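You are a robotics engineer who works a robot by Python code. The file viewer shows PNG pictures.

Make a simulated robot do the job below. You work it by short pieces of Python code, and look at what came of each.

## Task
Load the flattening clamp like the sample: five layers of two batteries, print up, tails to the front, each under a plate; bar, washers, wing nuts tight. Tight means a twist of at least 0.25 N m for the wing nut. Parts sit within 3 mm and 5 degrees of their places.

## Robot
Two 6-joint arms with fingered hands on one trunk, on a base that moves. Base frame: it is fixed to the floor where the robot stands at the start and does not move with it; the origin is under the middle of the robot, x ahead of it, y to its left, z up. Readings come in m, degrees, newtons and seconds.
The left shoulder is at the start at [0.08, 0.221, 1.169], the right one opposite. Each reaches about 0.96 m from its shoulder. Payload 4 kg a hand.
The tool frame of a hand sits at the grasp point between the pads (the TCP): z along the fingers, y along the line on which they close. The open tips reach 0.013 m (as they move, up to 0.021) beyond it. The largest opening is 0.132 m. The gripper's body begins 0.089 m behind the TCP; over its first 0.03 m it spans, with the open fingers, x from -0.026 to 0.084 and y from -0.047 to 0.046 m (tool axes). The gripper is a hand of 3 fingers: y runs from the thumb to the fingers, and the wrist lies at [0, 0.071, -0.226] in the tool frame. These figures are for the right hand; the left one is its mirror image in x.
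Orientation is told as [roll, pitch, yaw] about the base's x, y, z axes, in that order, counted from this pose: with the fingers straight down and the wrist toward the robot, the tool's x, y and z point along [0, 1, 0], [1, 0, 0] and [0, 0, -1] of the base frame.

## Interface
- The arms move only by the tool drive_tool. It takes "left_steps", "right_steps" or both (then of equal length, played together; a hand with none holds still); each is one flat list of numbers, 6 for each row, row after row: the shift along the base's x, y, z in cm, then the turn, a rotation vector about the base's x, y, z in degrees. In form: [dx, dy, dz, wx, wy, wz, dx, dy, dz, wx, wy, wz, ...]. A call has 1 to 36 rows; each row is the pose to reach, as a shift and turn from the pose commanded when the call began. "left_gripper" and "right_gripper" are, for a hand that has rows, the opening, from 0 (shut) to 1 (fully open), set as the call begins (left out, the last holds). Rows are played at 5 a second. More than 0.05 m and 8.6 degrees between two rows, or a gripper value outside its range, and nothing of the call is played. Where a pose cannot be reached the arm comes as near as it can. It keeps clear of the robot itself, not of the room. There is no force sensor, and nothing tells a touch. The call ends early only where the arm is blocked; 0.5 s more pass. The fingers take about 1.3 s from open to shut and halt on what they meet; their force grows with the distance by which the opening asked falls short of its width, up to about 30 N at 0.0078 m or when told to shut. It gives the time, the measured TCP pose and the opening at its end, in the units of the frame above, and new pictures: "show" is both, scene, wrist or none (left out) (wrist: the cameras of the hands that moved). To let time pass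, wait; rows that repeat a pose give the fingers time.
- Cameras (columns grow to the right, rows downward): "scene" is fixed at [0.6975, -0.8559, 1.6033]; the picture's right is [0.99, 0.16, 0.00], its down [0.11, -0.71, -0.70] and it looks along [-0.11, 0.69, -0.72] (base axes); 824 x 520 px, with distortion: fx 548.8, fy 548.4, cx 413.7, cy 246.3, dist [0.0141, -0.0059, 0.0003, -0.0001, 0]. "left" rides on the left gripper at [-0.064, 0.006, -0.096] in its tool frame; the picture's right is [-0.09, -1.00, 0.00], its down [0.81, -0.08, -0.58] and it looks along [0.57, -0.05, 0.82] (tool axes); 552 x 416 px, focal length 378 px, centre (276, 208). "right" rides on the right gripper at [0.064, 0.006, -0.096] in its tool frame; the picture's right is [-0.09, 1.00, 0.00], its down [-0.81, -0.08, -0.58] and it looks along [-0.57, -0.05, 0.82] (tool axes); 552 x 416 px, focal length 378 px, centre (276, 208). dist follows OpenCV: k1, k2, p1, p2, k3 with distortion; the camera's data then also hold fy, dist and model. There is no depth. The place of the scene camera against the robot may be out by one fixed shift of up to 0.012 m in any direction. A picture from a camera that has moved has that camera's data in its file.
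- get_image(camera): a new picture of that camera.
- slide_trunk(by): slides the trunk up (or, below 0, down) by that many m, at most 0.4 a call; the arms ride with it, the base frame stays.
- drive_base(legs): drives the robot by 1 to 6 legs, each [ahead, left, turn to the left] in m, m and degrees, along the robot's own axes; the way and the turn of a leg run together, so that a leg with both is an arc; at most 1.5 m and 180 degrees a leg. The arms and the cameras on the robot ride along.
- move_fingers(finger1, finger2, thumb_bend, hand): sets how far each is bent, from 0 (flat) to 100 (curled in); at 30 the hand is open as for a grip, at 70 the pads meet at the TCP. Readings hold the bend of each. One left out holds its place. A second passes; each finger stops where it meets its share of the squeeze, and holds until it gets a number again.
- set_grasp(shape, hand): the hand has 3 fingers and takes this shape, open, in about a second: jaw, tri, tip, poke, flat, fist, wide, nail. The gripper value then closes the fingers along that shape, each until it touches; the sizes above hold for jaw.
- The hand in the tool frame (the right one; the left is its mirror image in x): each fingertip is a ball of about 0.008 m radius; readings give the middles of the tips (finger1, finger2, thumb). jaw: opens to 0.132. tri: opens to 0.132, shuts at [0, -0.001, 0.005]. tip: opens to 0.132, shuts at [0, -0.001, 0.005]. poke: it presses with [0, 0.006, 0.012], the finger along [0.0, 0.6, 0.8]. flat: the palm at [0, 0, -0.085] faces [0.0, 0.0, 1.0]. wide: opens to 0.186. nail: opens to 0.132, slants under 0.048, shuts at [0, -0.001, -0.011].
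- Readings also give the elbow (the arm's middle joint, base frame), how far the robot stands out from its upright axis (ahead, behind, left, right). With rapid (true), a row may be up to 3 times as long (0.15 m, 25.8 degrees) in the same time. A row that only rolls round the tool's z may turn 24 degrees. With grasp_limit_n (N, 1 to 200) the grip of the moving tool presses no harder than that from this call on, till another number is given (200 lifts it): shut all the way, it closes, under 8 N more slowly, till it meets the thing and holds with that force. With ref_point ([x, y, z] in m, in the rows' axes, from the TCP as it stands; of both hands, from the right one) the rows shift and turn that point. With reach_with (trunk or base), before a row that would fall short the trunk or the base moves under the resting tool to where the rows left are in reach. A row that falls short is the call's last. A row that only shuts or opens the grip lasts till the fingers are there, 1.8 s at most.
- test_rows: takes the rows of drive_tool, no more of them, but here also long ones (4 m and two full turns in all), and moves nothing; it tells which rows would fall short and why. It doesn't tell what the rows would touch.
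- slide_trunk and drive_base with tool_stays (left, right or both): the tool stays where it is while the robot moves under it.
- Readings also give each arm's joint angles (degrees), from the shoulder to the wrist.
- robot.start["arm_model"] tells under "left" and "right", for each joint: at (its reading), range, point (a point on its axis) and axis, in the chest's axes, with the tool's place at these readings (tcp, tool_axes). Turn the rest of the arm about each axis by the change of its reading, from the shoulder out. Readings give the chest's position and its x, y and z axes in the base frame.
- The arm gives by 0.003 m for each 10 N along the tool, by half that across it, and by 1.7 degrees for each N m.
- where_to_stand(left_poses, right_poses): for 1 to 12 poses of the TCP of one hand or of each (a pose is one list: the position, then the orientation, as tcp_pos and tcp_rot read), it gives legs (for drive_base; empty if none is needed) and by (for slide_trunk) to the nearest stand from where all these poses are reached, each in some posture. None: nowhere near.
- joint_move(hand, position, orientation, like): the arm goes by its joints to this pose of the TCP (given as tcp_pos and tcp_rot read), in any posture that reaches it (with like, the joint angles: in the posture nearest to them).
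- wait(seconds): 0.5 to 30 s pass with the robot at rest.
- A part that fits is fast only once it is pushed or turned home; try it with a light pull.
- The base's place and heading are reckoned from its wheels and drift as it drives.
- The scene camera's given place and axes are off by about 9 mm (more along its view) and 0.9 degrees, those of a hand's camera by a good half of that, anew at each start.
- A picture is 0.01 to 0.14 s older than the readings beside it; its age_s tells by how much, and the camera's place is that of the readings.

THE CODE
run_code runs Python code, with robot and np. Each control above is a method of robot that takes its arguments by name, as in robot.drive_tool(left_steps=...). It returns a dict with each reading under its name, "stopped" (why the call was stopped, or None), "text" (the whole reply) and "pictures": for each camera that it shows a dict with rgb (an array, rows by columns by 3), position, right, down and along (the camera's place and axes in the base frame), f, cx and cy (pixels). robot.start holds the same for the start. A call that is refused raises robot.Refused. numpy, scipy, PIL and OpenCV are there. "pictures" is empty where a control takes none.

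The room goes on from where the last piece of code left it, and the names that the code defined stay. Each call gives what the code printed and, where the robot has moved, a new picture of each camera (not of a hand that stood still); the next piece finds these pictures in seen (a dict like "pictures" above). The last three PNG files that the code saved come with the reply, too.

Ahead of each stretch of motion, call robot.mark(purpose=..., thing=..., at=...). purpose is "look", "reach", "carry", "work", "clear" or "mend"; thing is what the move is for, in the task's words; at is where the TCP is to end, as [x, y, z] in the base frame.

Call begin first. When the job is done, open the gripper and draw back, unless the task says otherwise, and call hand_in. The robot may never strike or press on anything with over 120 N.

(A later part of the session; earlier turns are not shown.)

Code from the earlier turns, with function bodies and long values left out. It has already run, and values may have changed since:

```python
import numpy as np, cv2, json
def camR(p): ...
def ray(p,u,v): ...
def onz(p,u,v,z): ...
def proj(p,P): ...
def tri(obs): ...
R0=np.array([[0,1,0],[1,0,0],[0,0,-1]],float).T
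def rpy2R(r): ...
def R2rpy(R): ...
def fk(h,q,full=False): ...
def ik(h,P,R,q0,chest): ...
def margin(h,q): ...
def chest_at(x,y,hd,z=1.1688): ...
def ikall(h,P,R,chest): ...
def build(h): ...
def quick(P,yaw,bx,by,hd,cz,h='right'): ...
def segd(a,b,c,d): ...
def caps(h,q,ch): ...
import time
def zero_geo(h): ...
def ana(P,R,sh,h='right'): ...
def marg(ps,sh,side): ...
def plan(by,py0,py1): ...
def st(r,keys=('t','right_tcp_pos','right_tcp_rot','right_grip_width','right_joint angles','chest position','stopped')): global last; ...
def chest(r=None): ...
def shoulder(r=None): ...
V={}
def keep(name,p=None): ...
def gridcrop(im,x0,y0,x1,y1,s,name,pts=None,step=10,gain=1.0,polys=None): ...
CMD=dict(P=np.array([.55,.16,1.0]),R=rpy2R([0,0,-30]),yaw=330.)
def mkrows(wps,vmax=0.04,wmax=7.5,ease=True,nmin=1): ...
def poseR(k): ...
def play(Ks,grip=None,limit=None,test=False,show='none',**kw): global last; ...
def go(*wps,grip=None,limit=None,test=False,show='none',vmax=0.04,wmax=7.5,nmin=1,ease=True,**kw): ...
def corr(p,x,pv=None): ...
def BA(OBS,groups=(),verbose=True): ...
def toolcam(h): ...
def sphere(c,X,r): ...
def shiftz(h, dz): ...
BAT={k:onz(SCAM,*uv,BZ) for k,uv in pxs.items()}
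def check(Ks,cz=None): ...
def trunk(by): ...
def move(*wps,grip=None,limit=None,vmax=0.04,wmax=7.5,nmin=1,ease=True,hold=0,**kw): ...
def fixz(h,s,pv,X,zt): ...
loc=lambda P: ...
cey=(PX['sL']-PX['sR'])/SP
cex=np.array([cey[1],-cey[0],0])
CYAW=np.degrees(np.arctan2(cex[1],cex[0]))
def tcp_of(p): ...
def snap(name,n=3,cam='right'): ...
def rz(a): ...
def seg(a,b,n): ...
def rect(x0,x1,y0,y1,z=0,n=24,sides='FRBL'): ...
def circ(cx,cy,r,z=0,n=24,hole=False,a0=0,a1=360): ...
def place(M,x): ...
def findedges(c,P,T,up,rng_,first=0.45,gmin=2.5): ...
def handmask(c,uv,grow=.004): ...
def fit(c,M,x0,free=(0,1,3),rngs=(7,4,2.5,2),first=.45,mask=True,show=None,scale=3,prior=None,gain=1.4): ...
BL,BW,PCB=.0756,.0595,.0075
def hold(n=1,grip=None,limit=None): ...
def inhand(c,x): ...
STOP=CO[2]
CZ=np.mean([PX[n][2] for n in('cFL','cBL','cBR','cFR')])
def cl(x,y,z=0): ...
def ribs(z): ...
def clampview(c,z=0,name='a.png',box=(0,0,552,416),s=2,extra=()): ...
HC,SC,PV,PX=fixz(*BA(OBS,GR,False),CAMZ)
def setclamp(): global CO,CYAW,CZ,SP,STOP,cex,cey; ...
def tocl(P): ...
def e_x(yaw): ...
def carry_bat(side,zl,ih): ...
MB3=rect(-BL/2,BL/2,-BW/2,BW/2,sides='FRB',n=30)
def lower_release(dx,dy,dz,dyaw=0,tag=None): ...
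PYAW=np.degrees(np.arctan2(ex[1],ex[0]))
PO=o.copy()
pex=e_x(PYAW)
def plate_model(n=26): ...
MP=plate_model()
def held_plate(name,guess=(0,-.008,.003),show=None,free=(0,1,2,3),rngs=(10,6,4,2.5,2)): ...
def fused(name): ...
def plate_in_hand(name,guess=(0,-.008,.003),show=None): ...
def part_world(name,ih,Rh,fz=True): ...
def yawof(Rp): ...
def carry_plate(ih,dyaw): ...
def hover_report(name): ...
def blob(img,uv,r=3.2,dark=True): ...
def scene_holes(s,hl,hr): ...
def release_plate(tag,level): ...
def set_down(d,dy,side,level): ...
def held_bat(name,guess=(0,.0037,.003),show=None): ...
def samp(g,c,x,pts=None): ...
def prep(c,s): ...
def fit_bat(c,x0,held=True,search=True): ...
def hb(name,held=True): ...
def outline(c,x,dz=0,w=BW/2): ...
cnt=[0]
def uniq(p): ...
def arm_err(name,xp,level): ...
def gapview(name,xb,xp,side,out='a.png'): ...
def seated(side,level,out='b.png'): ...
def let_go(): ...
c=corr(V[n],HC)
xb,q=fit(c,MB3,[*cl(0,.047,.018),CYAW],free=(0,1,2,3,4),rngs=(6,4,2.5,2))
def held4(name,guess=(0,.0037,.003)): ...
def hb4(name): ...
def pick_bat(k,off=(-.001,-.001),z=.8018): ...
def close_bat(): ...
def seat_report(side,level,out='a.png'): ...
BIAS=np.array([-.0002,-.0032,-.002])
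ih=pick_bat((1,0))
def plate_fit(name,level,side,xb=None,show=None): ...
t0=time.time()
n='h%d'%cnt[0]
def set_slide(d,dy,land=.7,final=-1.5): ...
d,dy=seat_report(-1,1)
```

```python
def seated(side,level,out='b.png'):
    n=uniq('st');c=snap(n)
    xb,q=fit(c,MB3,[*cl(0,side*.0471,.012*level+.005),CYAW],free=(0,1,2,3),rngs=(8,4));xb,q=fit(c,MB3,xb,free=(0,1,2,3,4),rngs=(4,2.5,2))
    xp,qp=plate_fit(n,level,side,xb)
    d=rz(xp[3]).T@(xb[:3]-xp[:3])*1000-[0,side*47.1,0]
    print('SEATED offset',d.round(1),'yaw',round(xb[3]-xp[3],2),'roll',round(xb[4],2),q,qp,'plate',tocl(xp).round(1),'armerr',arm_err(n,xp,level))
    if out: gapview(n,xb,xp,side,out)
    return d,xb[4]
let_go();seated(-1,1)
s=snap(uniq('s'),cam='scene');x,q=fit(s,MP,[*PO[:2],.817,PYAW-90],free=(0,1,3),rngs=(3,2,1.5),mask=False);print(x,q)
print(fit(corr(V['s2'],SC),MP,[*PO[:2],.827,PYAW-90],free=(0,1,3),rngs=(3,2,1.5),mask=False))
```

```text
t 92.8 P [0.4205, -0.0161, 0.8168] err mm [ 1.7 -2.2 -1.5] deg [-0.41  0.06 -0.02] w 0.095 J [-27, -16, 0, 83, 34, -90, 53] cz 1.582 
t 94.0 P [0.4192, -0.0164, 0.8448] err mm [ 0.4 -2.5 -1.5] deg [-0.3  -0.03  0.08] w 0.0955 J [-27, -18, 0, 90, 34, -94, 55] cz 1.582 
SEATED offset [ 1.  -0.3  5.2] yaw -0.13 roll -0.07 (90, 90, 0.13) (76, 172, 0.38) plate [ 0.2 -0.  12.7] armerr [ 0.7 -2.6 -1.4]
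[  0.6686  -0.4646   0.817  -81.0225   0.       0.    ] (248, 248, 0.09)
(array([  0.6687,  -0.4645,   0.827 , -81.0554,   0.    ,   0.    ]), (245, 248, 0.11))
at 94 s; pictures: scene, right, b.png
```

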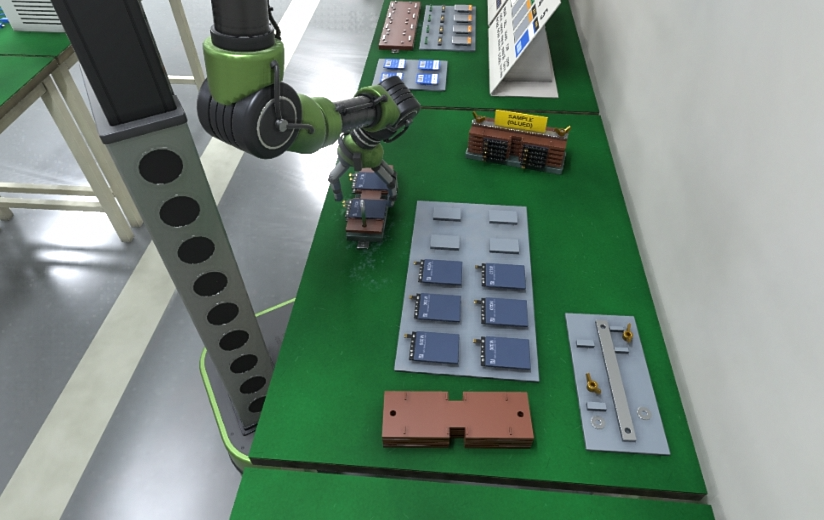

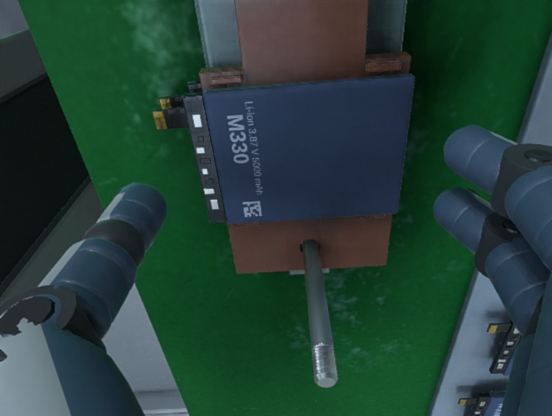

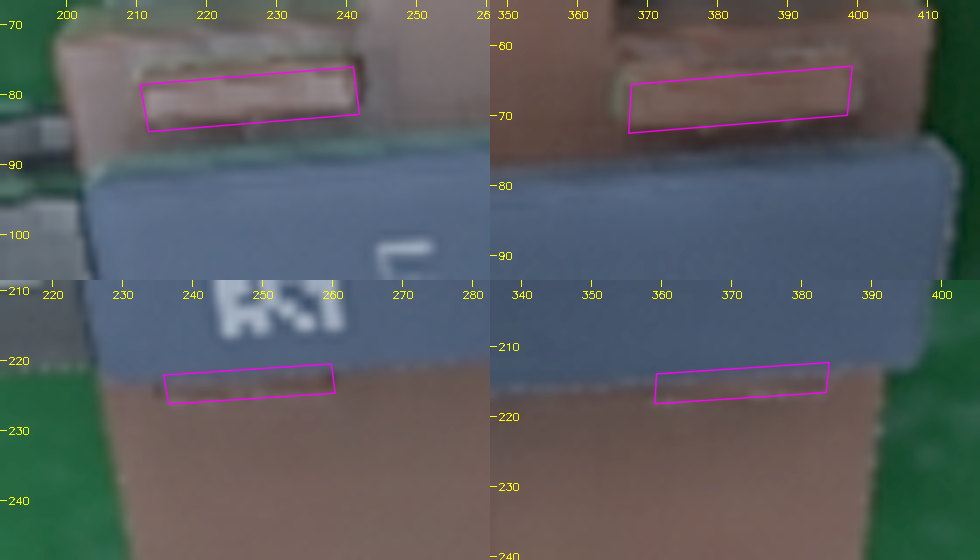

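```python
def pick_plate(i):
    G=np.array([.6687,-.4676,.8295-.01*i])+pex*.0007
    robot.mark(purpose='reach',thing='plate %d'%(i+1),at=[float(v) for v in G])
    P0=CMD['P'].copy();z=max(P0[2],.845)
    w=[(np.r_[(P0+cex*.075)[:2],z],361),([.59,-.2,min(z,.86)],324),(np.r_[G[0]-.004,G[1]+.03,max(G[2]+.034,.836)],283),(G+[0,0,.016],279.05),(G,279.05)]
    move(*w,grip=.58)
    n=uniq('p');snap(n);x,q,ih=held_plate(n);print('open',x[:4],q,(ih*1000).round(1))
    assert q[0]>110 and abs(ih[0])<.0025 and abs(ih[1]+.008)<.0035 and .0015<ih[2]<.0048,'look first'
    return close_plate(i)
def close_plate(i):
    r=hold(3,grip=0,limit=15)
    n=uniq('p');snap(n);ih,Rh,q=plate_in_hand(n);dyaw=yawof(R0@Rh);print('shut',q,(ih*1000).round(1),round(dyaw,2))
    assert .052<r['right_grip_width']<.061 and q[0]>90
    return ih,dyaw
def carry_plate(ih,dyaw,i):
    yw=360+CYAW-dyaw+.15
    T=cl(0,0,STOP-CZ+.013)-rpy2R([0,0,yw])@ih-np.array([0,-.0023,-.002])
    robot.mark(purpose='carry',thing='plate %d'%(i+1),at=[float(v) for v in cl(.008,0,.012*(i+1)+.003)])
    P0=CMD['P'].copy()
    w=[(P0+[0,0,.012],279.05),([P0[0]-.008,P0[1]+.03,max(P0[2]+.03,.835)],281),([.59,-.2,.868],320),(T+cex*.085-cey*.045+[0,0,.003],yw-12),(T+cex*.02+[0,0,.003],yw),(T,yw)]
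    return move(*w,vmax=.035,wmax=6.5)
def plate_hover():
    n=uniq('p');hl,hr=hover_report(n);s=snap(uniq('s'),cam='scene')
    try: sl,sr=scene_holes(s,hl,hr)
    except Exception as e: print(e);sl,sr=hl,hr
    gridcrop(s['rgb'],335,125,405,215,6,'a.png',gain=1.3)
    return hl,hr,sl,sr
ih,dyaw=pick_plate(1)
carry_plate(ih,dyaw,1)
hl,hr,sl,sr=plate_hover()
```

```text
t 98.4 P [0.6722, -0.4691, 0.8174] err mm [ 2.8 -1.6 -2.1] deg [-0.08 -0.11  0.15] w 0.0773 J [87, 16, 0, 46, 21, -97, 29] cz 1.5828 
open [  0.6677  -0.4628   0.8181 -81.0248] (169, 248, 0.09) [-2.4 -7.9  1.9]
t 100.4 P [0.6705, -0.4696, 0.817] err mm [ 1.1 -2.1 -2.5] deg [-0.08 -0.11  0.15] w 0.0544 J [87, 16, 0, 47, 21, -97, 29] cz 1.5828 
shut (126, 248, 0.08) [-2.5 -7.2  1.1] -1.02
t 104.9 P [0.426, 0.0343, 0.8931] err mm [ 0.1 -2.1  0.7] deg [ 0.01 -0.1   0.11] w 0.0518 J [-30, -14, 0, 94, 35, -100, 62] cz 1.5829 
holes L [ 4.3  0.7 94.7] R [ 0.1  0.7 96.3] pitch -0.73 (119, 248, 0.24) [-0.8 -6.4  1.2]
holes L [ 3.5  0.8 96. ] R [-0.7  0.9 97.5] pitch -0.78 (119, 248, 0.24) [-0.8 -6.4  1.2]
scene hole [375.34 138.58] [ 3.1  0.3 96. ]
scene hole [360.58 195.29] [-0.6 -1.8 97.5]
at 105 s; pictures: scene, right, a.png
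```

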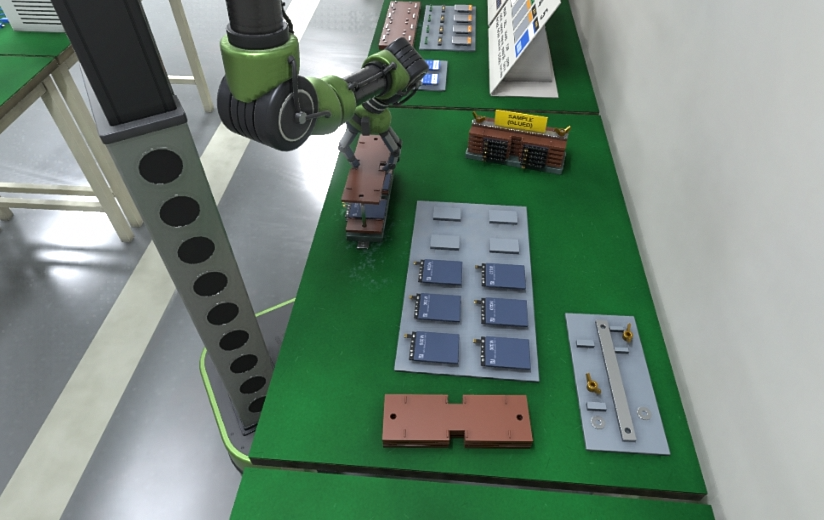

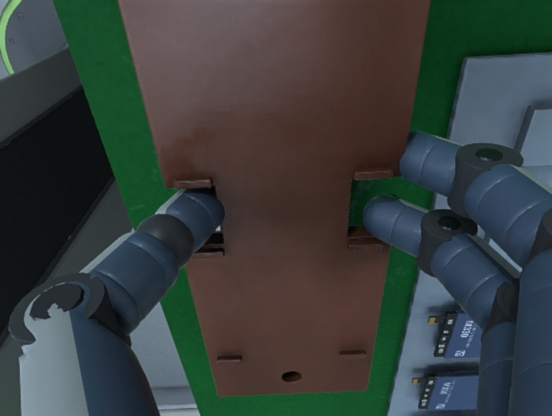

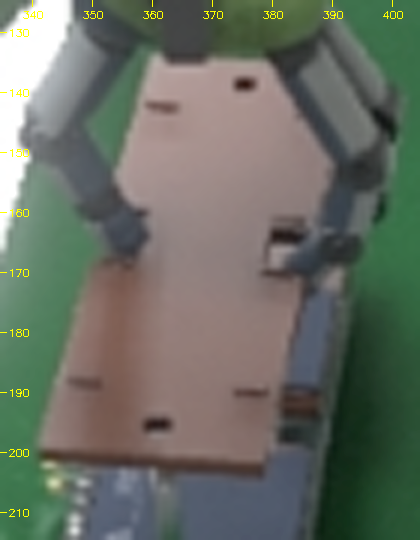

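```python
print(last['right_fingertips'])
def plate_in_hand(name,show=None):
    c=corr(V[name],HC);P,R=tcp_of(V[name]);best=None
    for gx in (-.008,-.006,-.004,-.002,0,.002,.004,.006):
        x,q=fit(c,MP,[*(P+R@[gx,-.008,.0025]),R2rpy(R)[2]],free=(0,1,2,3),rngs=(12,6,3))
        x,q=fit(c,MP,x,free=(0,1,2,3,4,5),rngs=(3,2))
        if best is None or q[0]-q[2]*30>best[1][0]-best[1][2]*30: best=(x,q)
    x,q=fit(c,MP,best[0],free=(0,1,2,3,4,5),rngs=(2,),show=show,scale=2)
    return inhand(name,x),R.T@place(MP[:1],x)[2],q
pn=[k for k in V if k[0]=='p'];print(pn)
for n in pn:
    ih,Rh,q=plate_in_hand(n,show='b.png');print(n,(ih*1000).round(1),round(yawof(R0@Rh),2),q)
hl,hr,sl,sr=plate_hover()
```

```text
[[0.0118, 0.0383, 0.0049], [-0.012, 0.0296, 0.0056], [-0.0002, -0.0342, 0.0041]]
['p10', 'p11', 'p12']
p10 [-2.5 -7.9  1.9] -0.2 (167, 248, 0.11)
p11 [-2.5 -7.2  1.1] -1.02 (126, 248, 0.07)
p12 [-2.8 -6.5  1.4] -2.48 (118, 248, 0.16)
holes L [ 4.2 -1.6 95.5] R [ 0.2 -1.6 95.2] pitch -0.57 (123, 248, 0.21) [-3.1 -6.5  1.4]
holes L [ 3.4 -1.5 96.7] R [-0.7 -1.4 96.4] pitch -0.62 (123, 248, 0.21) [-3.1 -6.5  1.4]
scene hole [375.35 138.58] [ 3.3 -0.8 96.7]
scene hole [360.59 195.29] [-0.8 -0.6 96.4]
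at 105 s; pictures: b.png, a.png
```

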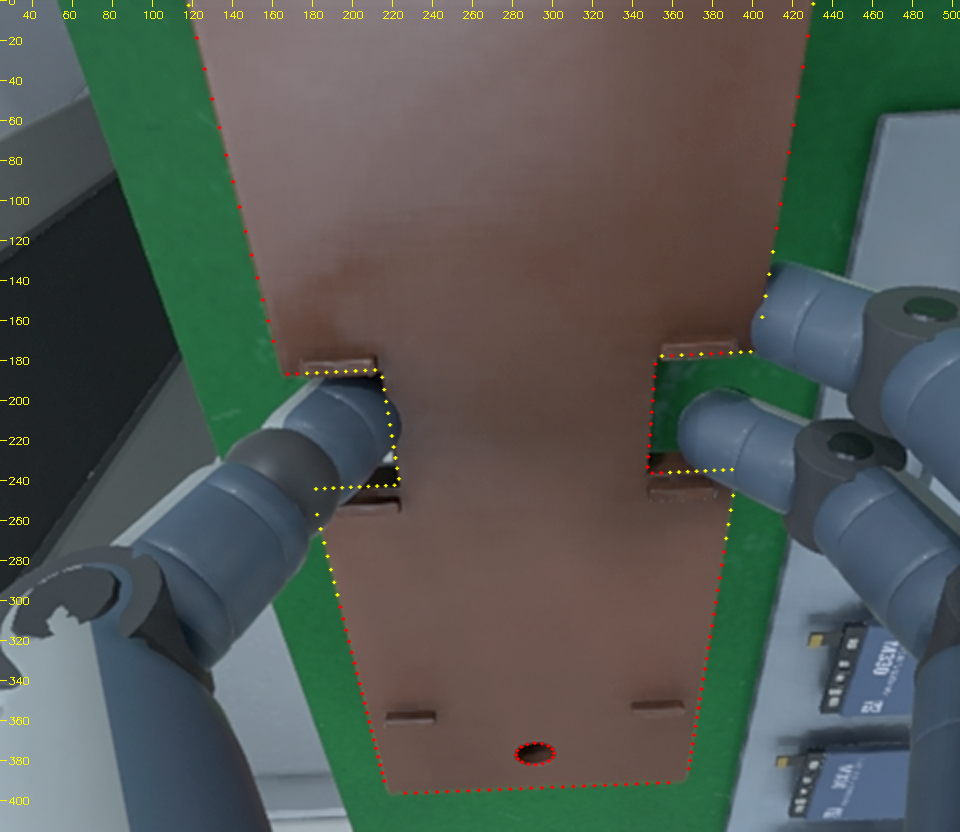

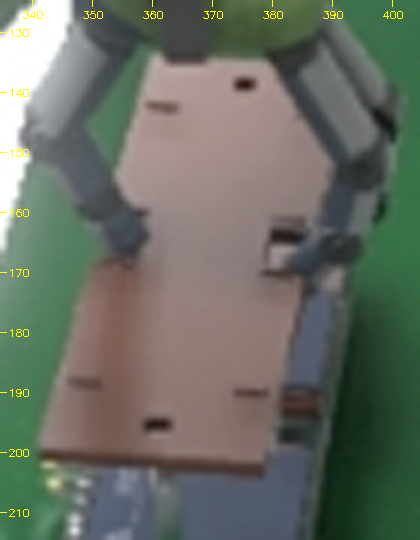

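```python
def plate_corr(hl,hr,sl,sr):
    xl=(hl[0]+2*sl[0])/3;xr=(hr[0]+2*sr[0])/3;y=(hl[1]+hr[1])/2*.6+((sl[1]+sr[1])/2-.3)*.4
    dyaw=np.degrees((xl-xr)/196.2);return -(xl+xr)/2e3,-y/1e3+.008*np.radians(dyaw),dyaw
dx,dy_,dw=plate_corr(hl,hr,sl,sr);print(dx,dy_,dw)
T=CMD['P']+cex*dx+cey*dy_-[0,0,.004]
r=move((T,CMD['yaw']+dw),nmin=2);print(r['right_fingertips'])
hl,hr,sl,sr=plate_hover()
```

```text
-0.0012766910294933081 0.001426939022878136 1.2025601047760246
t 106.3 P [0.4242, 0.0351, 0.8872] err mm [-0.3 -2.6 -1.2] deg [-0.2  -0.03 -0.19] w 0.0518 J [-30, -13, 0, 93, 35, -100, 62] cz 1.5829 
[[0.0118, 0.0383, 0.0049], [-0.012, 0.0296, 0.0056], [-0.0002, -0.0342, 0.0041]]
holes L [-1.1  0.5 92.6] R [-1.6  0.5 93.2] pitch -0.82 (115, 248, 0.14) [-2.7 -6.4  1.4]
holes L [-0.8  0.2 92. ] R [-1.5  0.2 92.7] pitch -0.78 (115, 248, 0.14) [-2.7 -6.4  1.4]
scene hole [373.78 139.81] [-0.8  0.9 92. ]
scene hole [360.83 196.36] [-0.8  0.4 92.7]
at 106 s; pictures: scene, right, a.png
```

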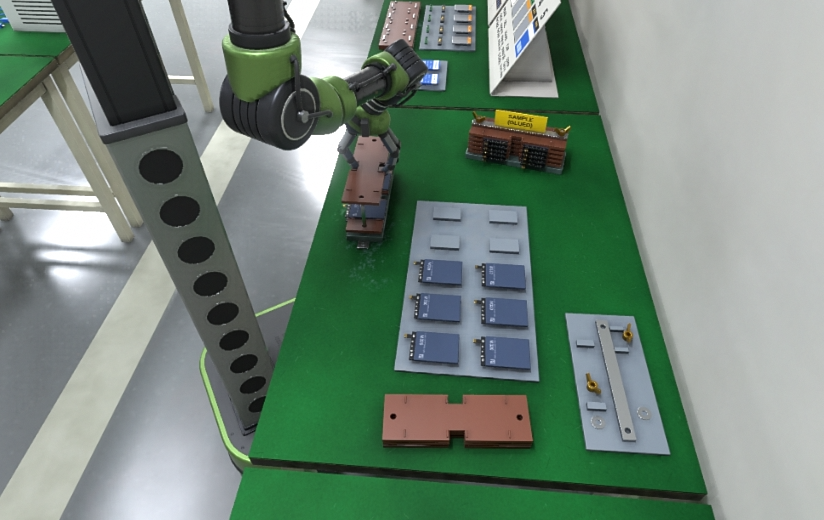

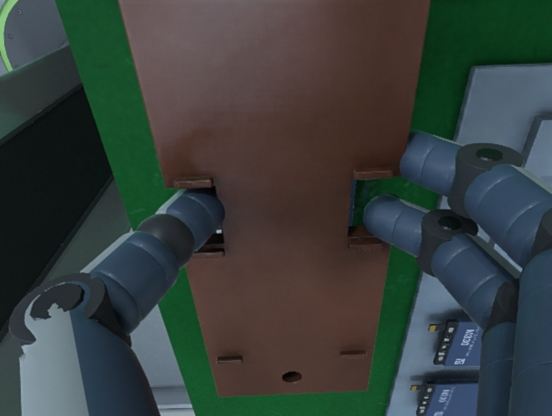

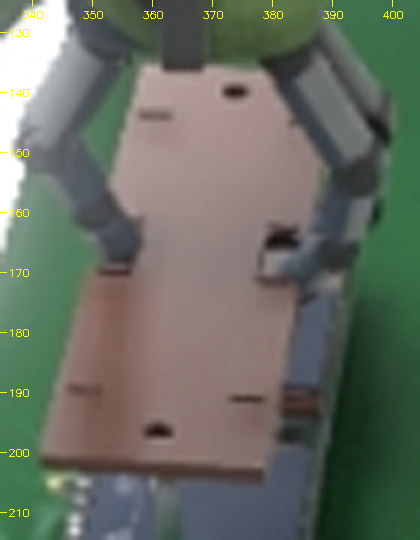

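```python
def engage(dx,dy_,dw,h):
    T=CMD['P']+cex*dx+cey*dy_;yw=CMD['yaw']+dw;g=(h-88.5)/1e3
    zs=[g*.5,g,g+.0025,g+.0055,g+.009,g+.014]
    play(np.array([np.r_[T-[0,0,z],yw,0,0] for z in zs]))
    n=uniq('p');hl,hr=hover_report(n);s=snap(uniq('s'),cam='scene');gridcrop(s['rgb'],335,125,405,215,5,'a.png',gain=1.3)
    return hl,hr
hl,hr=engage(.0007,-.0002,0,92.3)
```

```text
t 108.0 P [0.424, 0.0342, 0.8711] err mm [-1.2 -3.4  0.5] deg [-0.2  -0.03 -0.19] w 0.0517 J [-30, -12, 0, 90, 35, -98, 60] cz 1.5829 
holes L [-0.5 -1.2 75.2] R [-0.9 -1.1 75.5] pitch -0.5 (120, 248, 0.28) [-3.6 -6.5  1.5]
holes L [-0.6 -1.5 75.3] R [-1.3 -1.5 75.7] pitch -0.5 (120, 248, 0.28) [-3.6 -6.5  1.5]
at 108 s; pictures: scene, right, a.png
```

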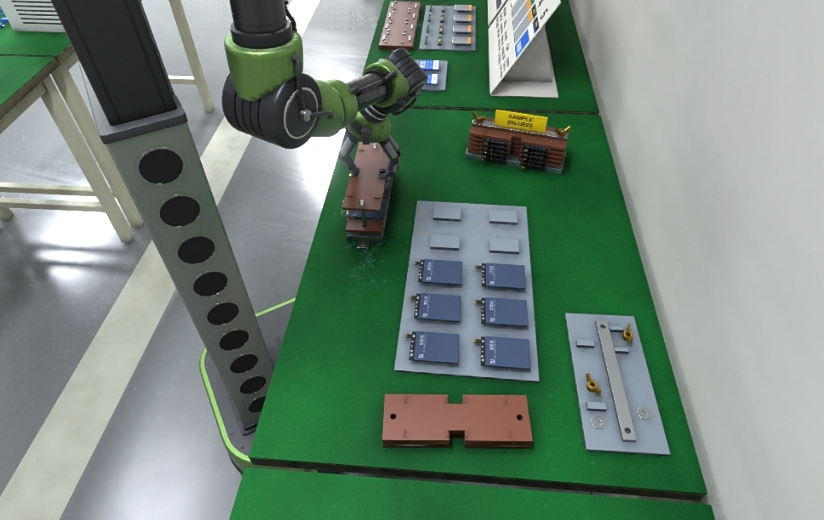

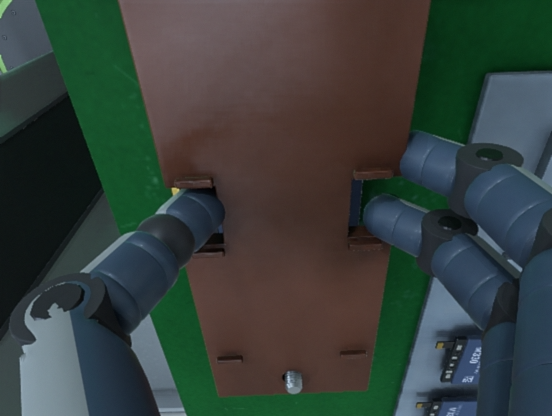

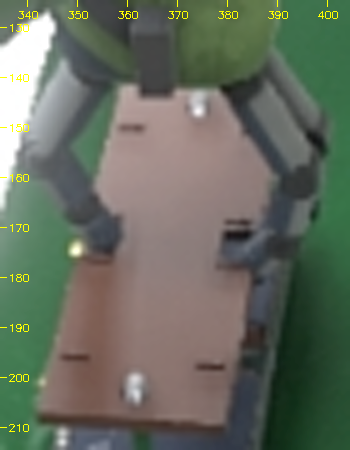

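```python
def slide_down(hl,hr,level,extra=1.0,dx=0,dy_=0):
    h=((hl[2]+hr[2])/2-12.*level-.5-extra)/1e3;T=CMD['P']+cex*dx+cey*dy_
    n=max(1,int(np.ceil((h-.008)/.010)));zs=np.r_[np.linspace(0,h-.008,n+1)[1:],h-.004,h-.0015,h] if h>.012 else np.array([h*.5,h*.85,h])
    play(np.array([np.r_[T-[0,0,z],CMD['yaw'],0,0] for z in zs]))
    return hover_report(uniq('p'))
hl,hr=slide_down(hl,hr,2,1.3,.0004,.0005)
assert abs(hl[2]-26)<3.5 and abs(hr[2]-26)<3.5
x=release_plate(uniq('q'),2)
```

```text
t 109.9 P [0.4254, 0.0356, 0.8212] err mm [-0.1 -2.5  0.3] deg [-0.2  -0.03 -0.19] w 0.0522 J [-30, -9, 0, 78, 34, -90, 55] cz 1.5829 
holes L [ 0.4 -0.4 26. ] R [ 0.1 -0.4 25.7] pitch -0.53 (118, 248, 0.26) [-3.8 -6.2  1.5]
holes L [ 0.6 -0.6 25.8] R [ 0.1 -0.6 25.8] pitch -0.51 (118, 248, 0.26) [-3.8 -6.2  1.5]
t 111.4 P [0.4252, 0.0355, 0.821] err mm [-0.3 -2.6  0.1] deg [-0.2  -0.03 -0.19] w 0.0714 J [-30, -9, 0, 78, 34, -90, 55] cz 1.5829 
t 112.9 P [0.4243, 0.0354, 0.8487] err mm [-1.2 -2.7 -0.2] deg [-0.2  -0.03 -0.19] w 0.0714 J [-30, -11, 0, 84, 34, -94, 58] cz 1.5829 
plate [-0.3 -1.1 25.2] [ 4.41 -0.13 -0.13] (155, 248, 0.25)
at 113 s; pictures: scene, right
```

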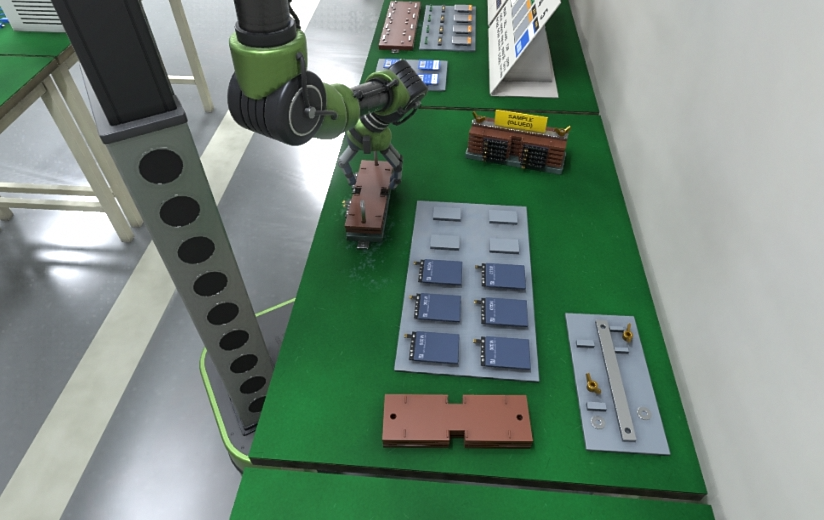

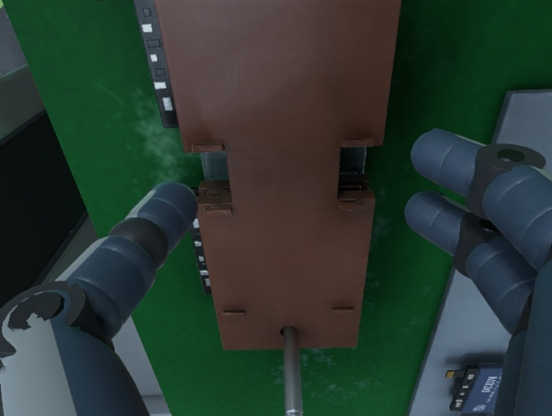

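```python
def carry_bat(side,level,ih):
    zl=.0122*level
    T=cl(0,side*.0471+.0007,zl+.005+.0095)-rpy2R([0,0,CYAW])@ih-BIAS
    robot.mark(purpose='carry',thing='battery',at=[float(v) for v in T-[0,0,.009]])
    P0=CMD['P'].copy()
    a=T+cex*.10;a[2]=max(T[2]+.006,.832);b=T+cex*.025;b[2]=T[2]+.005
    d=a-P0;d[2]=0;L=np.linalg.norm(d)
    w=[(P0+[0,0,.012],364.4),(P0+d/L*.02+[0,0,.025],364.3)]
    if L>.16: w.append((np.r_[(P0+d*.55)[:2],min(.84,a[2])],362))
    w+=([(a,364.5)] if L>.05 else [])+[(b,360+CYAW),(T,360+CYAW)]
    return move(*w)
BIAS=np.array([0,-.0025,-.0015])
ih=pick_bat((2,1),z=.8008)
r=carry_bat(1,2,ih)
d,dy=seat_report(1,2)
```

```text
t 115.9 P [0.7243, -0.1496, 0.7993] err mm [-0.5 -1.  -3.5] deg [-0.01  0.1   0.1 ] w 0.092 J [28, 14, 0, 46, 4, -100, 6] cz 1.5807 
open [ 0.7272 -0.1518  0.7962  4.3927] (75, 90, 0.14) [-1.   2.5  4.7]
t 117.3 P [0.724, -0.1499, 0.7988] err mm [-0.8 -1.3 -4. ] deg [-0.01  0.1   0.1 ] w 0.0786 J [28, 14, 0, 46, 4, -100, 6] cz 1.5807 
shut (80, 90, 0.17) [-0.6  3.9  4. ] [0.0488, 0.0496, -0.0478]
t 120.7 P [0.4141, 0.0792, 0.8353] err mm [ 3.3 -2.  -3.9] deg [-0.32  0.17 -0.12] w 0.0785 J [-34, -5, 0, 77, 37, -89, 62] cz 1.5822 
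plate [-1.4 -0.1 25.8] (131, 184, 0.25) | battery (82, 90, 0.17) [-0.7  3.9  4.2] | offset [2.2 0.8 7.9] (print fit [2.3 1.6 9.1] roll 0.5) yaw 0.5 armerr [ 2.5 -2.2 -3.3]
at 121 s; pictures: scene, right, a.png
```

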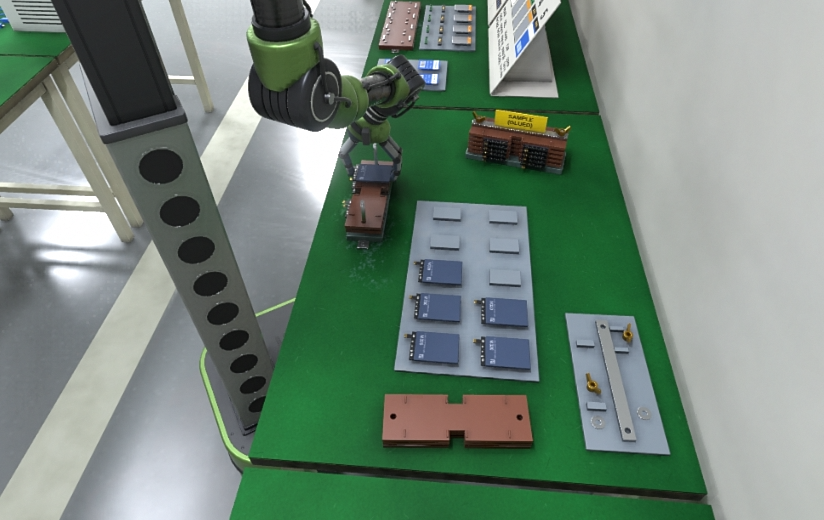

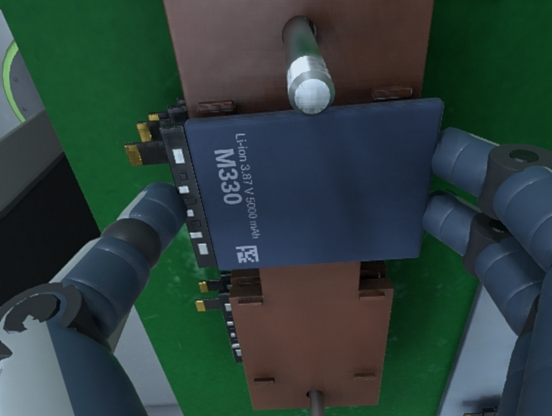

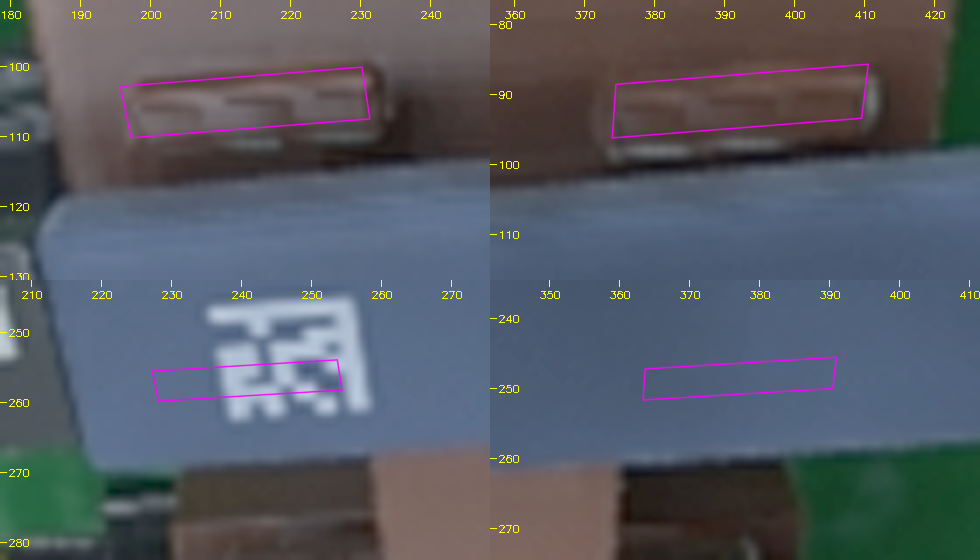

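```python
r=robot.wait(seconds=.5);st(r)
d,dy=seat_report(1,2,None)
```

```text
121.2 | [0.4143, 0.0793, 0.8352] | [-0.3, 0.3, 5.0] | 0.0785 | [-34.5, -4.7, 0.0, 76.4, 36.7, -89.3, 61.9] | [0.1937, -0.0986, 1.5822] | None
plate [-1.2 -0.1 25.8] (130, 184, 0.24) | battery (82, 90, 0.17) [-0.7  3.9  4.2] | offset [2.1 0.9 7.8] (print fit [2.2 1.8 9. ] roll 0.5) yaw 0.71 armerr [ 2.6 -2.  -3.4]
at 121 s; pictures: scene
```

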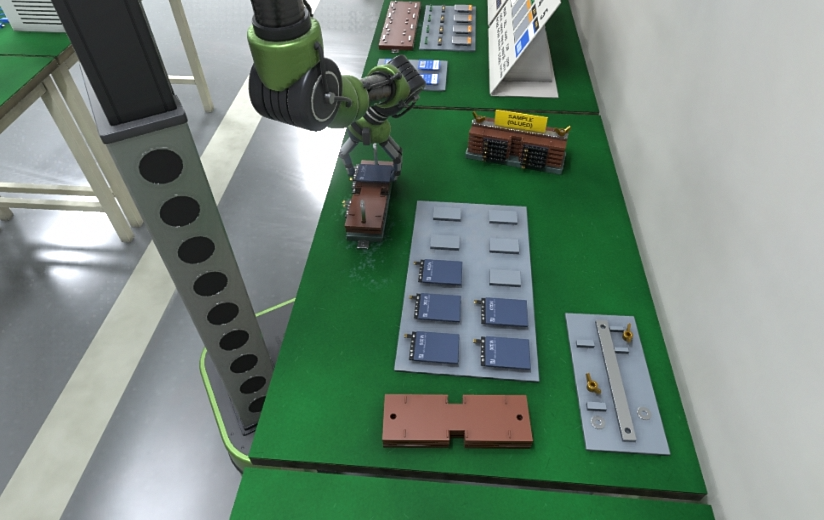

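```python
TYP=np.array([.1,-2.4,-1.4]);HOV={}
def seat_report(side,level,out='a.png'):
    n=uniq('h');snap(n);xb,q,ih=hb4(n);xp,qp=plate_fit(n,level,side,xb);xt,qt,iht=hb(n)
    d=rz(xp[3]).T@(xb[:3]-xp[:3])*1000-[0,side*47.1,5];d2=rz(xp[3]).T@(xt[:3]-xp[:3])*1000-[0,side*47.1,5]
    ae=arm_err(n,xp,level)+[0,0,.3*level];HOV.update(ae=ae,d2=d2,roll=xt[4],qp=qp,plate=tocl(xp))
    print('plate',tocl(xp).round(1),qp,'| battery',q,(ih*1000).round(1),'| offset',d.round(1),'(print fit',d2.round(1),'roll %.1f)'%xt[4],'yaw',round(xb[3]-xp[3],2),'armerr',ae.round(1))
    if out: gapview(n,xb,xp,side,out)
    return d,xb[3]-xp[3]
def set_slide(d,dy,land=.7,final=-1.5):
    d=d+[0,0,.6]-.7*(HOV['ae']-TYP)
    P0=CMD['P'].copy();yw=CMD['yaw']-dy;h=d[2]/1e3
    L=P0-cex*d[0]/1e3+cey*(land-d[1])/1e3;F=L+cey*(final-land)/1e3
    Ks=[np.r_[L-[0,0,h*.45],yw,0,0],np.r_[L-[0,0,h*.8],yw,0,0],np.r_[L-[0,0,h],yw,0,0],np.r_[(L+F)/2-[0,0,h+.0002],yw,0,0],np.r_[F-[0,0,h+.0004],yw,0,0]]
    return play(np.array(Ks))
HOV['ae']=np.array([2.6,-2.0,-2.8])
set_slide(d,.6)
d,dy=seat_report(1,2)
```

```text
t 122.6 P [0.4122, 0.0757, 0.8276] err mm [ 1.5 -3.3 -1.8] deg [-0.2  -0.02  0.08] w 0.0779 J [-35, -5, 0, 75, 37, -88, 62] cz 1.5822 
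plate [-1.  -0.8 25.3] (113, 189, 0.22) | battery (76, 90, 0.18) [-0.6  4.   4.2] | offset [-0.2 -1.4 -0.8] (print fit [-0.1 -0.6  0.4] roll 0.7) yaw -0.13 armerr [ 0.2 -2.4 -1.6]
at 123 s; pictures: scene, right, a.png
```

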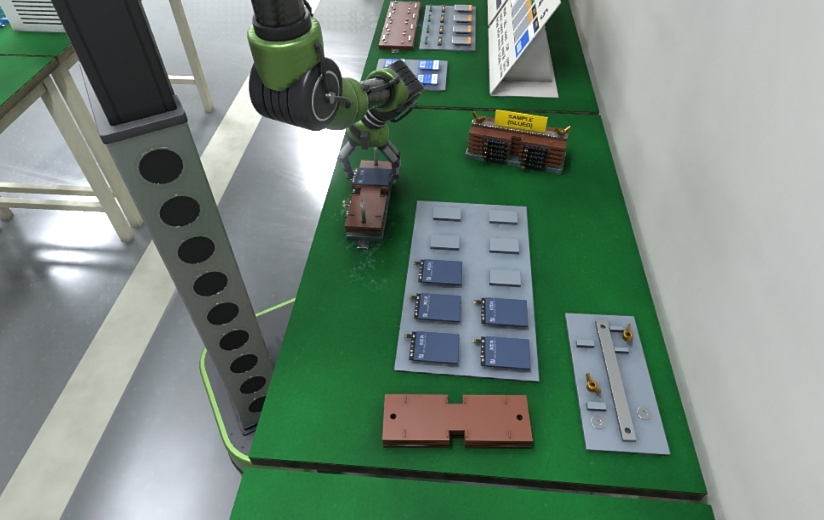

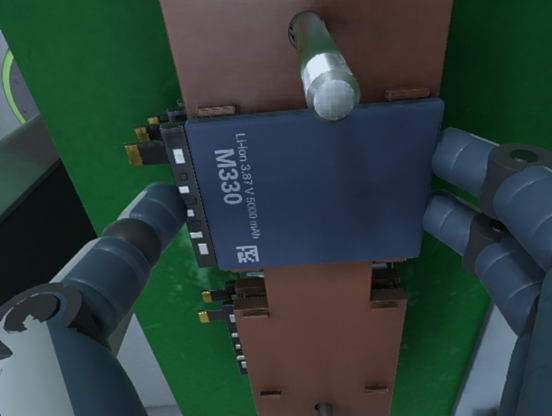

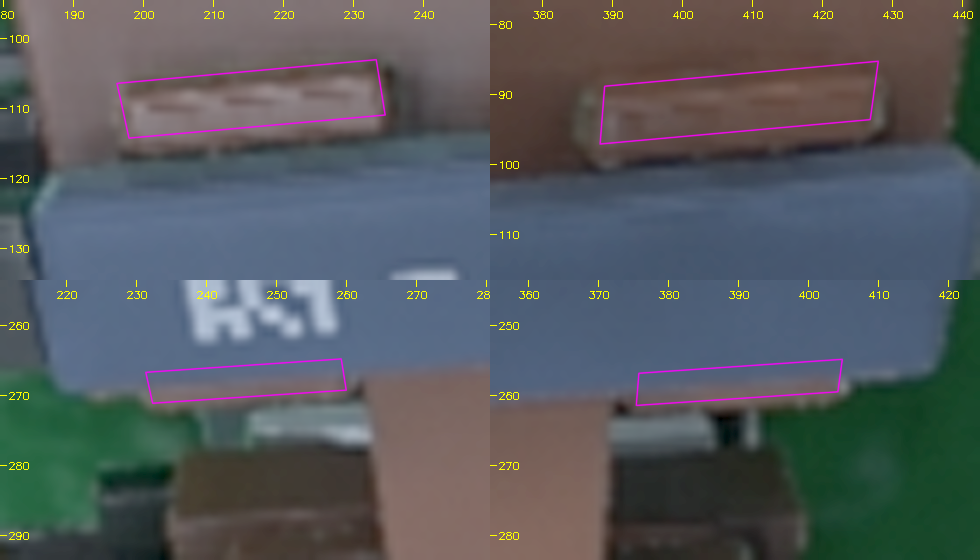

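```python
def finish(side,level):
    let_go();e,roll=seated(side,level,None)
    assert abs(e[0])<2 and abs(e[1])<2 and 3.3<e[2]<6.2 and abs(roll)<1.2,'check the seat'
finish(1,2)
ih=pick_bat((2,0),off=(-.001,-.002),z=.8012)
r=carry_bat(-1,2,ih)
d,dy=seat_report(-1,2)
```

```text
t 123.8 P [0.4121, 0.0755, 0.8273] err mm [ 1.4 -3.5 -2.1] deg [-0.31  0.08  0.08] w 0.0925 J [-35, -5, 0, 75, 37, -88, 62] cz 1.5822 
t 125.2 P [0.4092, 0.0777, 0.8555] err mm [-1.5 -1.3 -1.9] deg [-0.31  0.08  0.08] w 0.0925 J [-35, -6, 0, 82, 37, -92, 65] cz 1.5822 
SEATED offset [-0.3 -0.6  4.3] yaw -0.12 roll 0.2 (89, 90, 0.12) (138, 189, 0.24) plate [-1.3 -0.9 25.4] armerr [-0.8 -1.6 -2.6]
t 128.1 P [0.6039, -0.1616, 0.801] err mm [ 1.1 -2.8 -0.2] deg [-0.01  0.1   0.1 ] w 0.0925 J [26, -7, 0, 72, 6, -105, 8] cz 1.5822 
open [ 0.6055 -0.1612  0.797   4.5652] (76, 90, 0.15) [1.5 2.3 4.8]
t 129.6 P [0.604, -0.1614, 0.8007] err mm [ 1.2 -2.6 -0.5] deg [0.  0.  0.1] w 0.0784 J [26, -7, 0, 72, 6, -105, 8] cz 1.582 
shut (81, 90, 0.18) [1.6 3.7 4.4] [0.0477, 0.048, -0.048]
t 132.1 P [0.4184, -0.0195, 0.837] err mm [-1.2 -4.7 -2.5] deg [-0.09 -0.11 -0.02] w 0.0783 J [-26, -18, 0, 88, 34, -92, 55] cz 1.582 
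plate [-0.1 -1.6 24.2] (58, 161, 0.3) | battery (82, 90, 0.16) [1.4 3.7 4.5] | offset [0.1 0.5 9.4] (print fit [ 0.2  1.4 10.6] roll 0.4) yaw 0.3 armerr [-0.2 -2.5 -1.2]
at 132 s; pictures: scene, right, a.png
```

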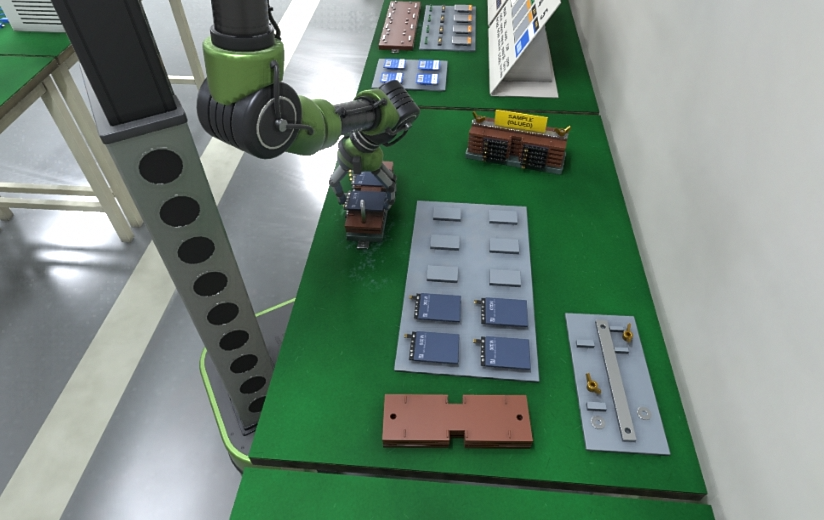

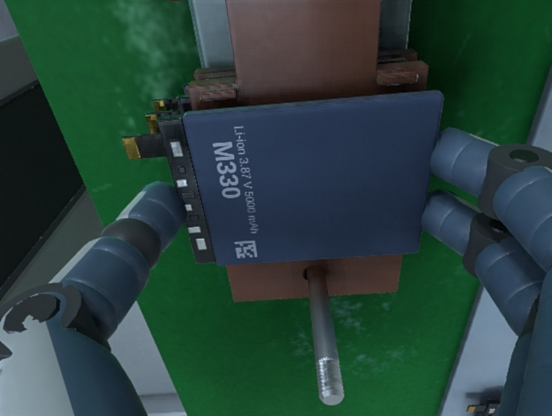

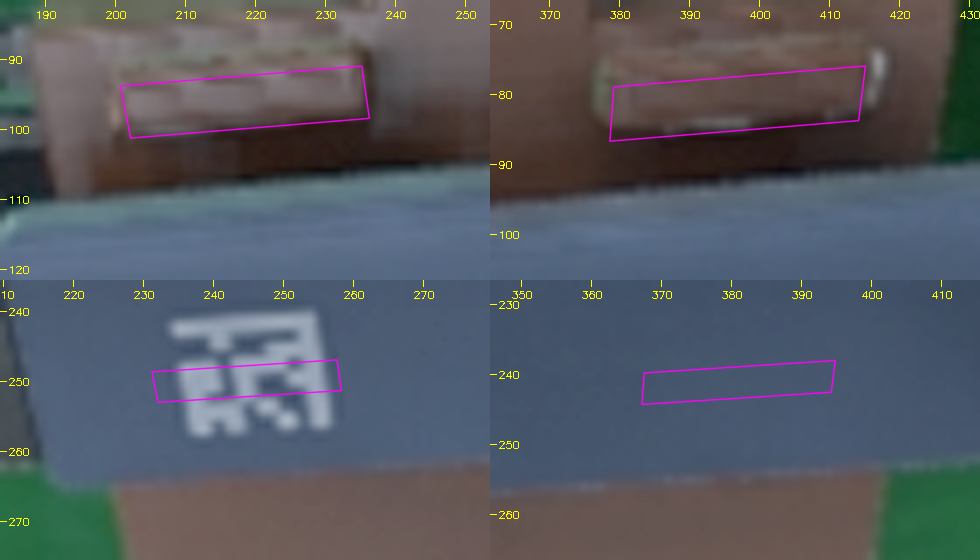

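```python
set_slide(d-[0,.4,.3],dy)
d,dy=seat_report(-1,2)
```

```text
t 133.4 P [0.4175, -0.0173, 0.8285] err mm [-2.  -0.8 -1.1] deg [ 0.01 -0.1   0.28] w 0.0783 J [-26, -17, 0, 86, 34, -91, 54] cz 1.582 
plate [-1.2 -0.9 25.9] (75, 168, 0.24) | battery (84, 90, 0.23) [2.2 3.7 4.3] | offset [-0.2  0.8  0.6] (print fit [-0.2  0.8  1.7] roll 2.0) yaw 0.15 armerr [-0.4 -1.3 -0.3]
at 133 s; pictures: scene, right, a.png
```

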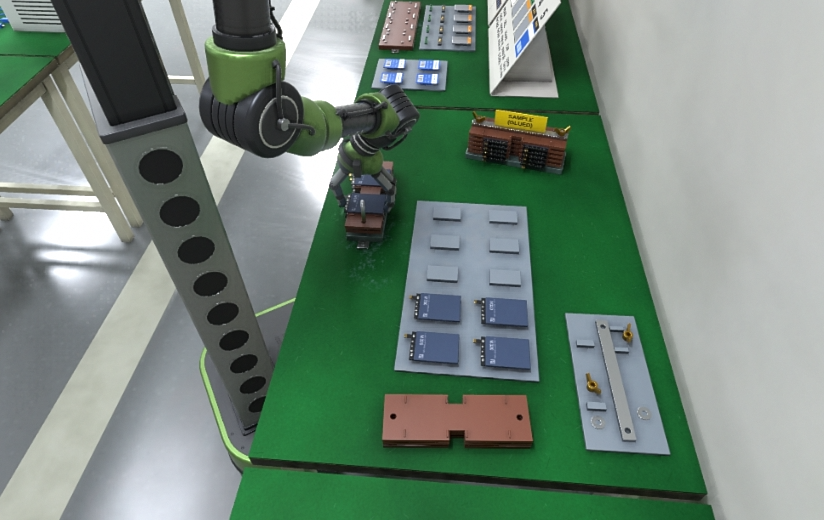

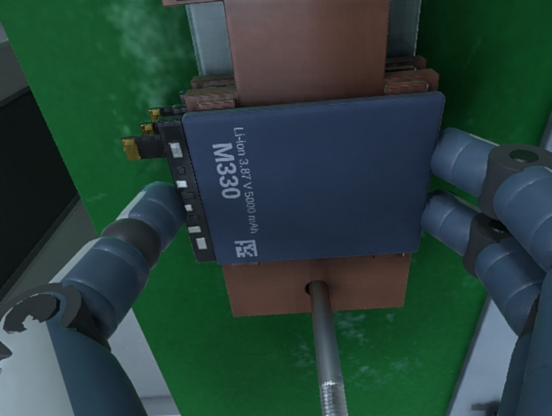

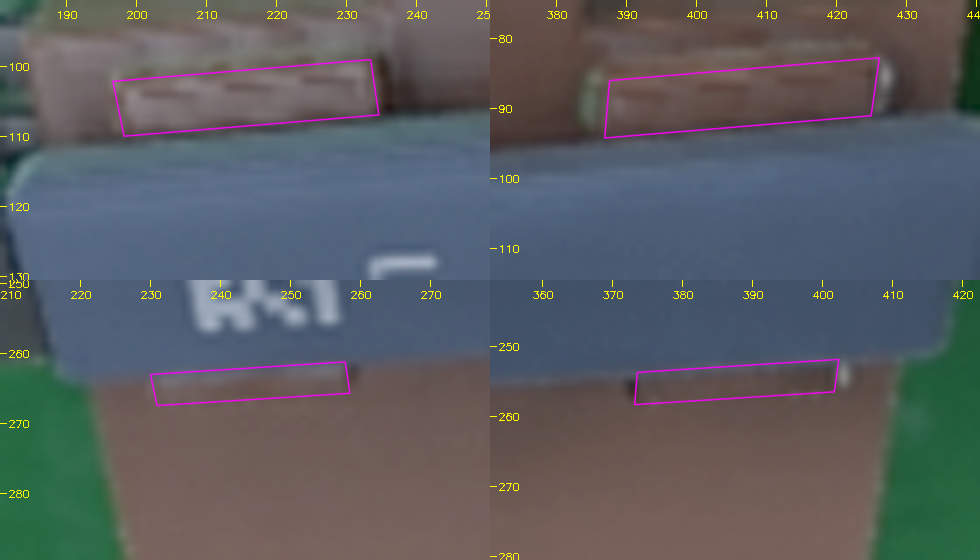

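```python
r=move((CMD['P']-cey*.0015,CMD['yaw']),vmax=.001)
d,dy=seat_report(-1,2)
```

```text
t 134.5 P [0.4199, -0.0206, 0.828] err mm [ 0.3 -2.6 -1.6] deg [-0.09 -0.11  0.28] w 0.0783 J [-26, -18, 0, 86, 34, -91, 54] cz 1.582 
plate [-0.1  0.6 24.9] (67, 169, 0.28) | battery (79, 90, 0.17) [1.5 3.7 4.5] | offset [-0.3 -1.7 -0.5] (print fit [-0.3 -0.8  0.6] roll 0.5) yaw 0.15 armerr [-0.5 -1.7 -1.2]
at 135 s; pictures: scene, a.png
```

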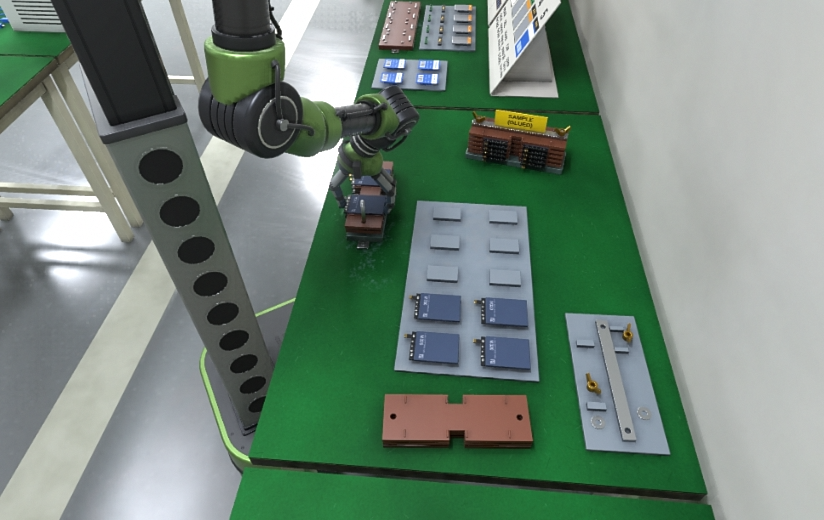

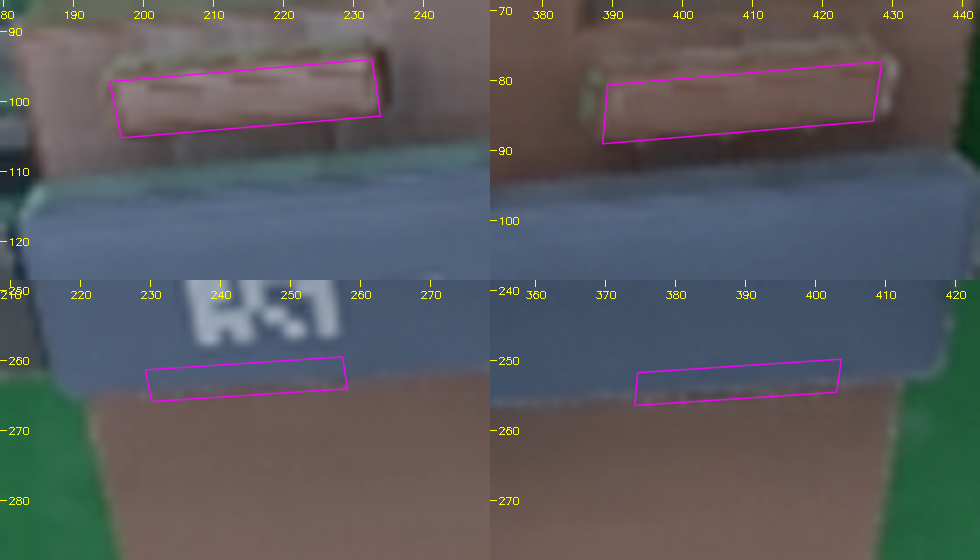

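```python
finish(-1,2)
def reach_plate(i):
    G=np.array([.6682,-.4678,.8303-.01*i])
    robot.mark(purpose='reach',thing='plate %d'%(i+1),at=[float(v) for v in G])
    P0=CMD['P'].copy();z=max(P0[2],.845)
    w=[(np.r_[(P0+cex*.075)[:2],z],361),([.59,-.2,min(z,.86)],324),(np.r_[G[0]-.004,G[1]+.03,max(G[2]+.034,.836)],283),(G+[0,0,.016],279.05),(G+[0,0,.006],279.05)]
    Ks=mkrows(w);Ks=np.vstack([Ks,[np.r_[G+[0,0,.002],279.05,0,0]],[np.r_[G,279.05,0,0]]]);assert check(Ks);play(Ks,grip=.58)
    n=uniq('p');snap(n);ih,Rh,q=plate_in_hand(n);print('open',q,(ih*1000).round(1),round(yawof(R0@Rh),2))
    return ih,q
ih,q=reach_plate(2)
```

```text
t 135.7 P [0.4195, -0.0209, 0.8281] err mm [-0.1 -2.9 -1.5] deg [-0.09 -0.11  0.28] w 0.092 J [-26, -18, 0, 86, 34, -91, 54] cz 1.582 
t 137.0 P [0.4206, -0.0202, 0.8559] err mm [ 1.  -2.2 -1.7] deg [-0.09 -0.11  0.28] w 0.092 J [-26, -19, 0, 93, 34, -95, 56] cz 1.582 
SEATED offset [-0.7 -0.3  5. ] yaw -0.02 roll -0.09 (90, 90, 0.13) (73, 170, 0.25) plate [-0.5 -1.6 25.4] armerr [ 0.7 -0.9 -1.6]
t 141.8 P [0.6672, -0.4707, 0.8102] err mm [-1.  -2.9 -0.1] deg [-0.11  0.08 -0.05] w 0.076 J [87, 18, 0, 43, 20, -96, 28] cz 1.5827 
open (170, 248, 0.1) [ 1.1 -8.6  4. ] -0.09
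at 142 s; pictures: scene, right
```

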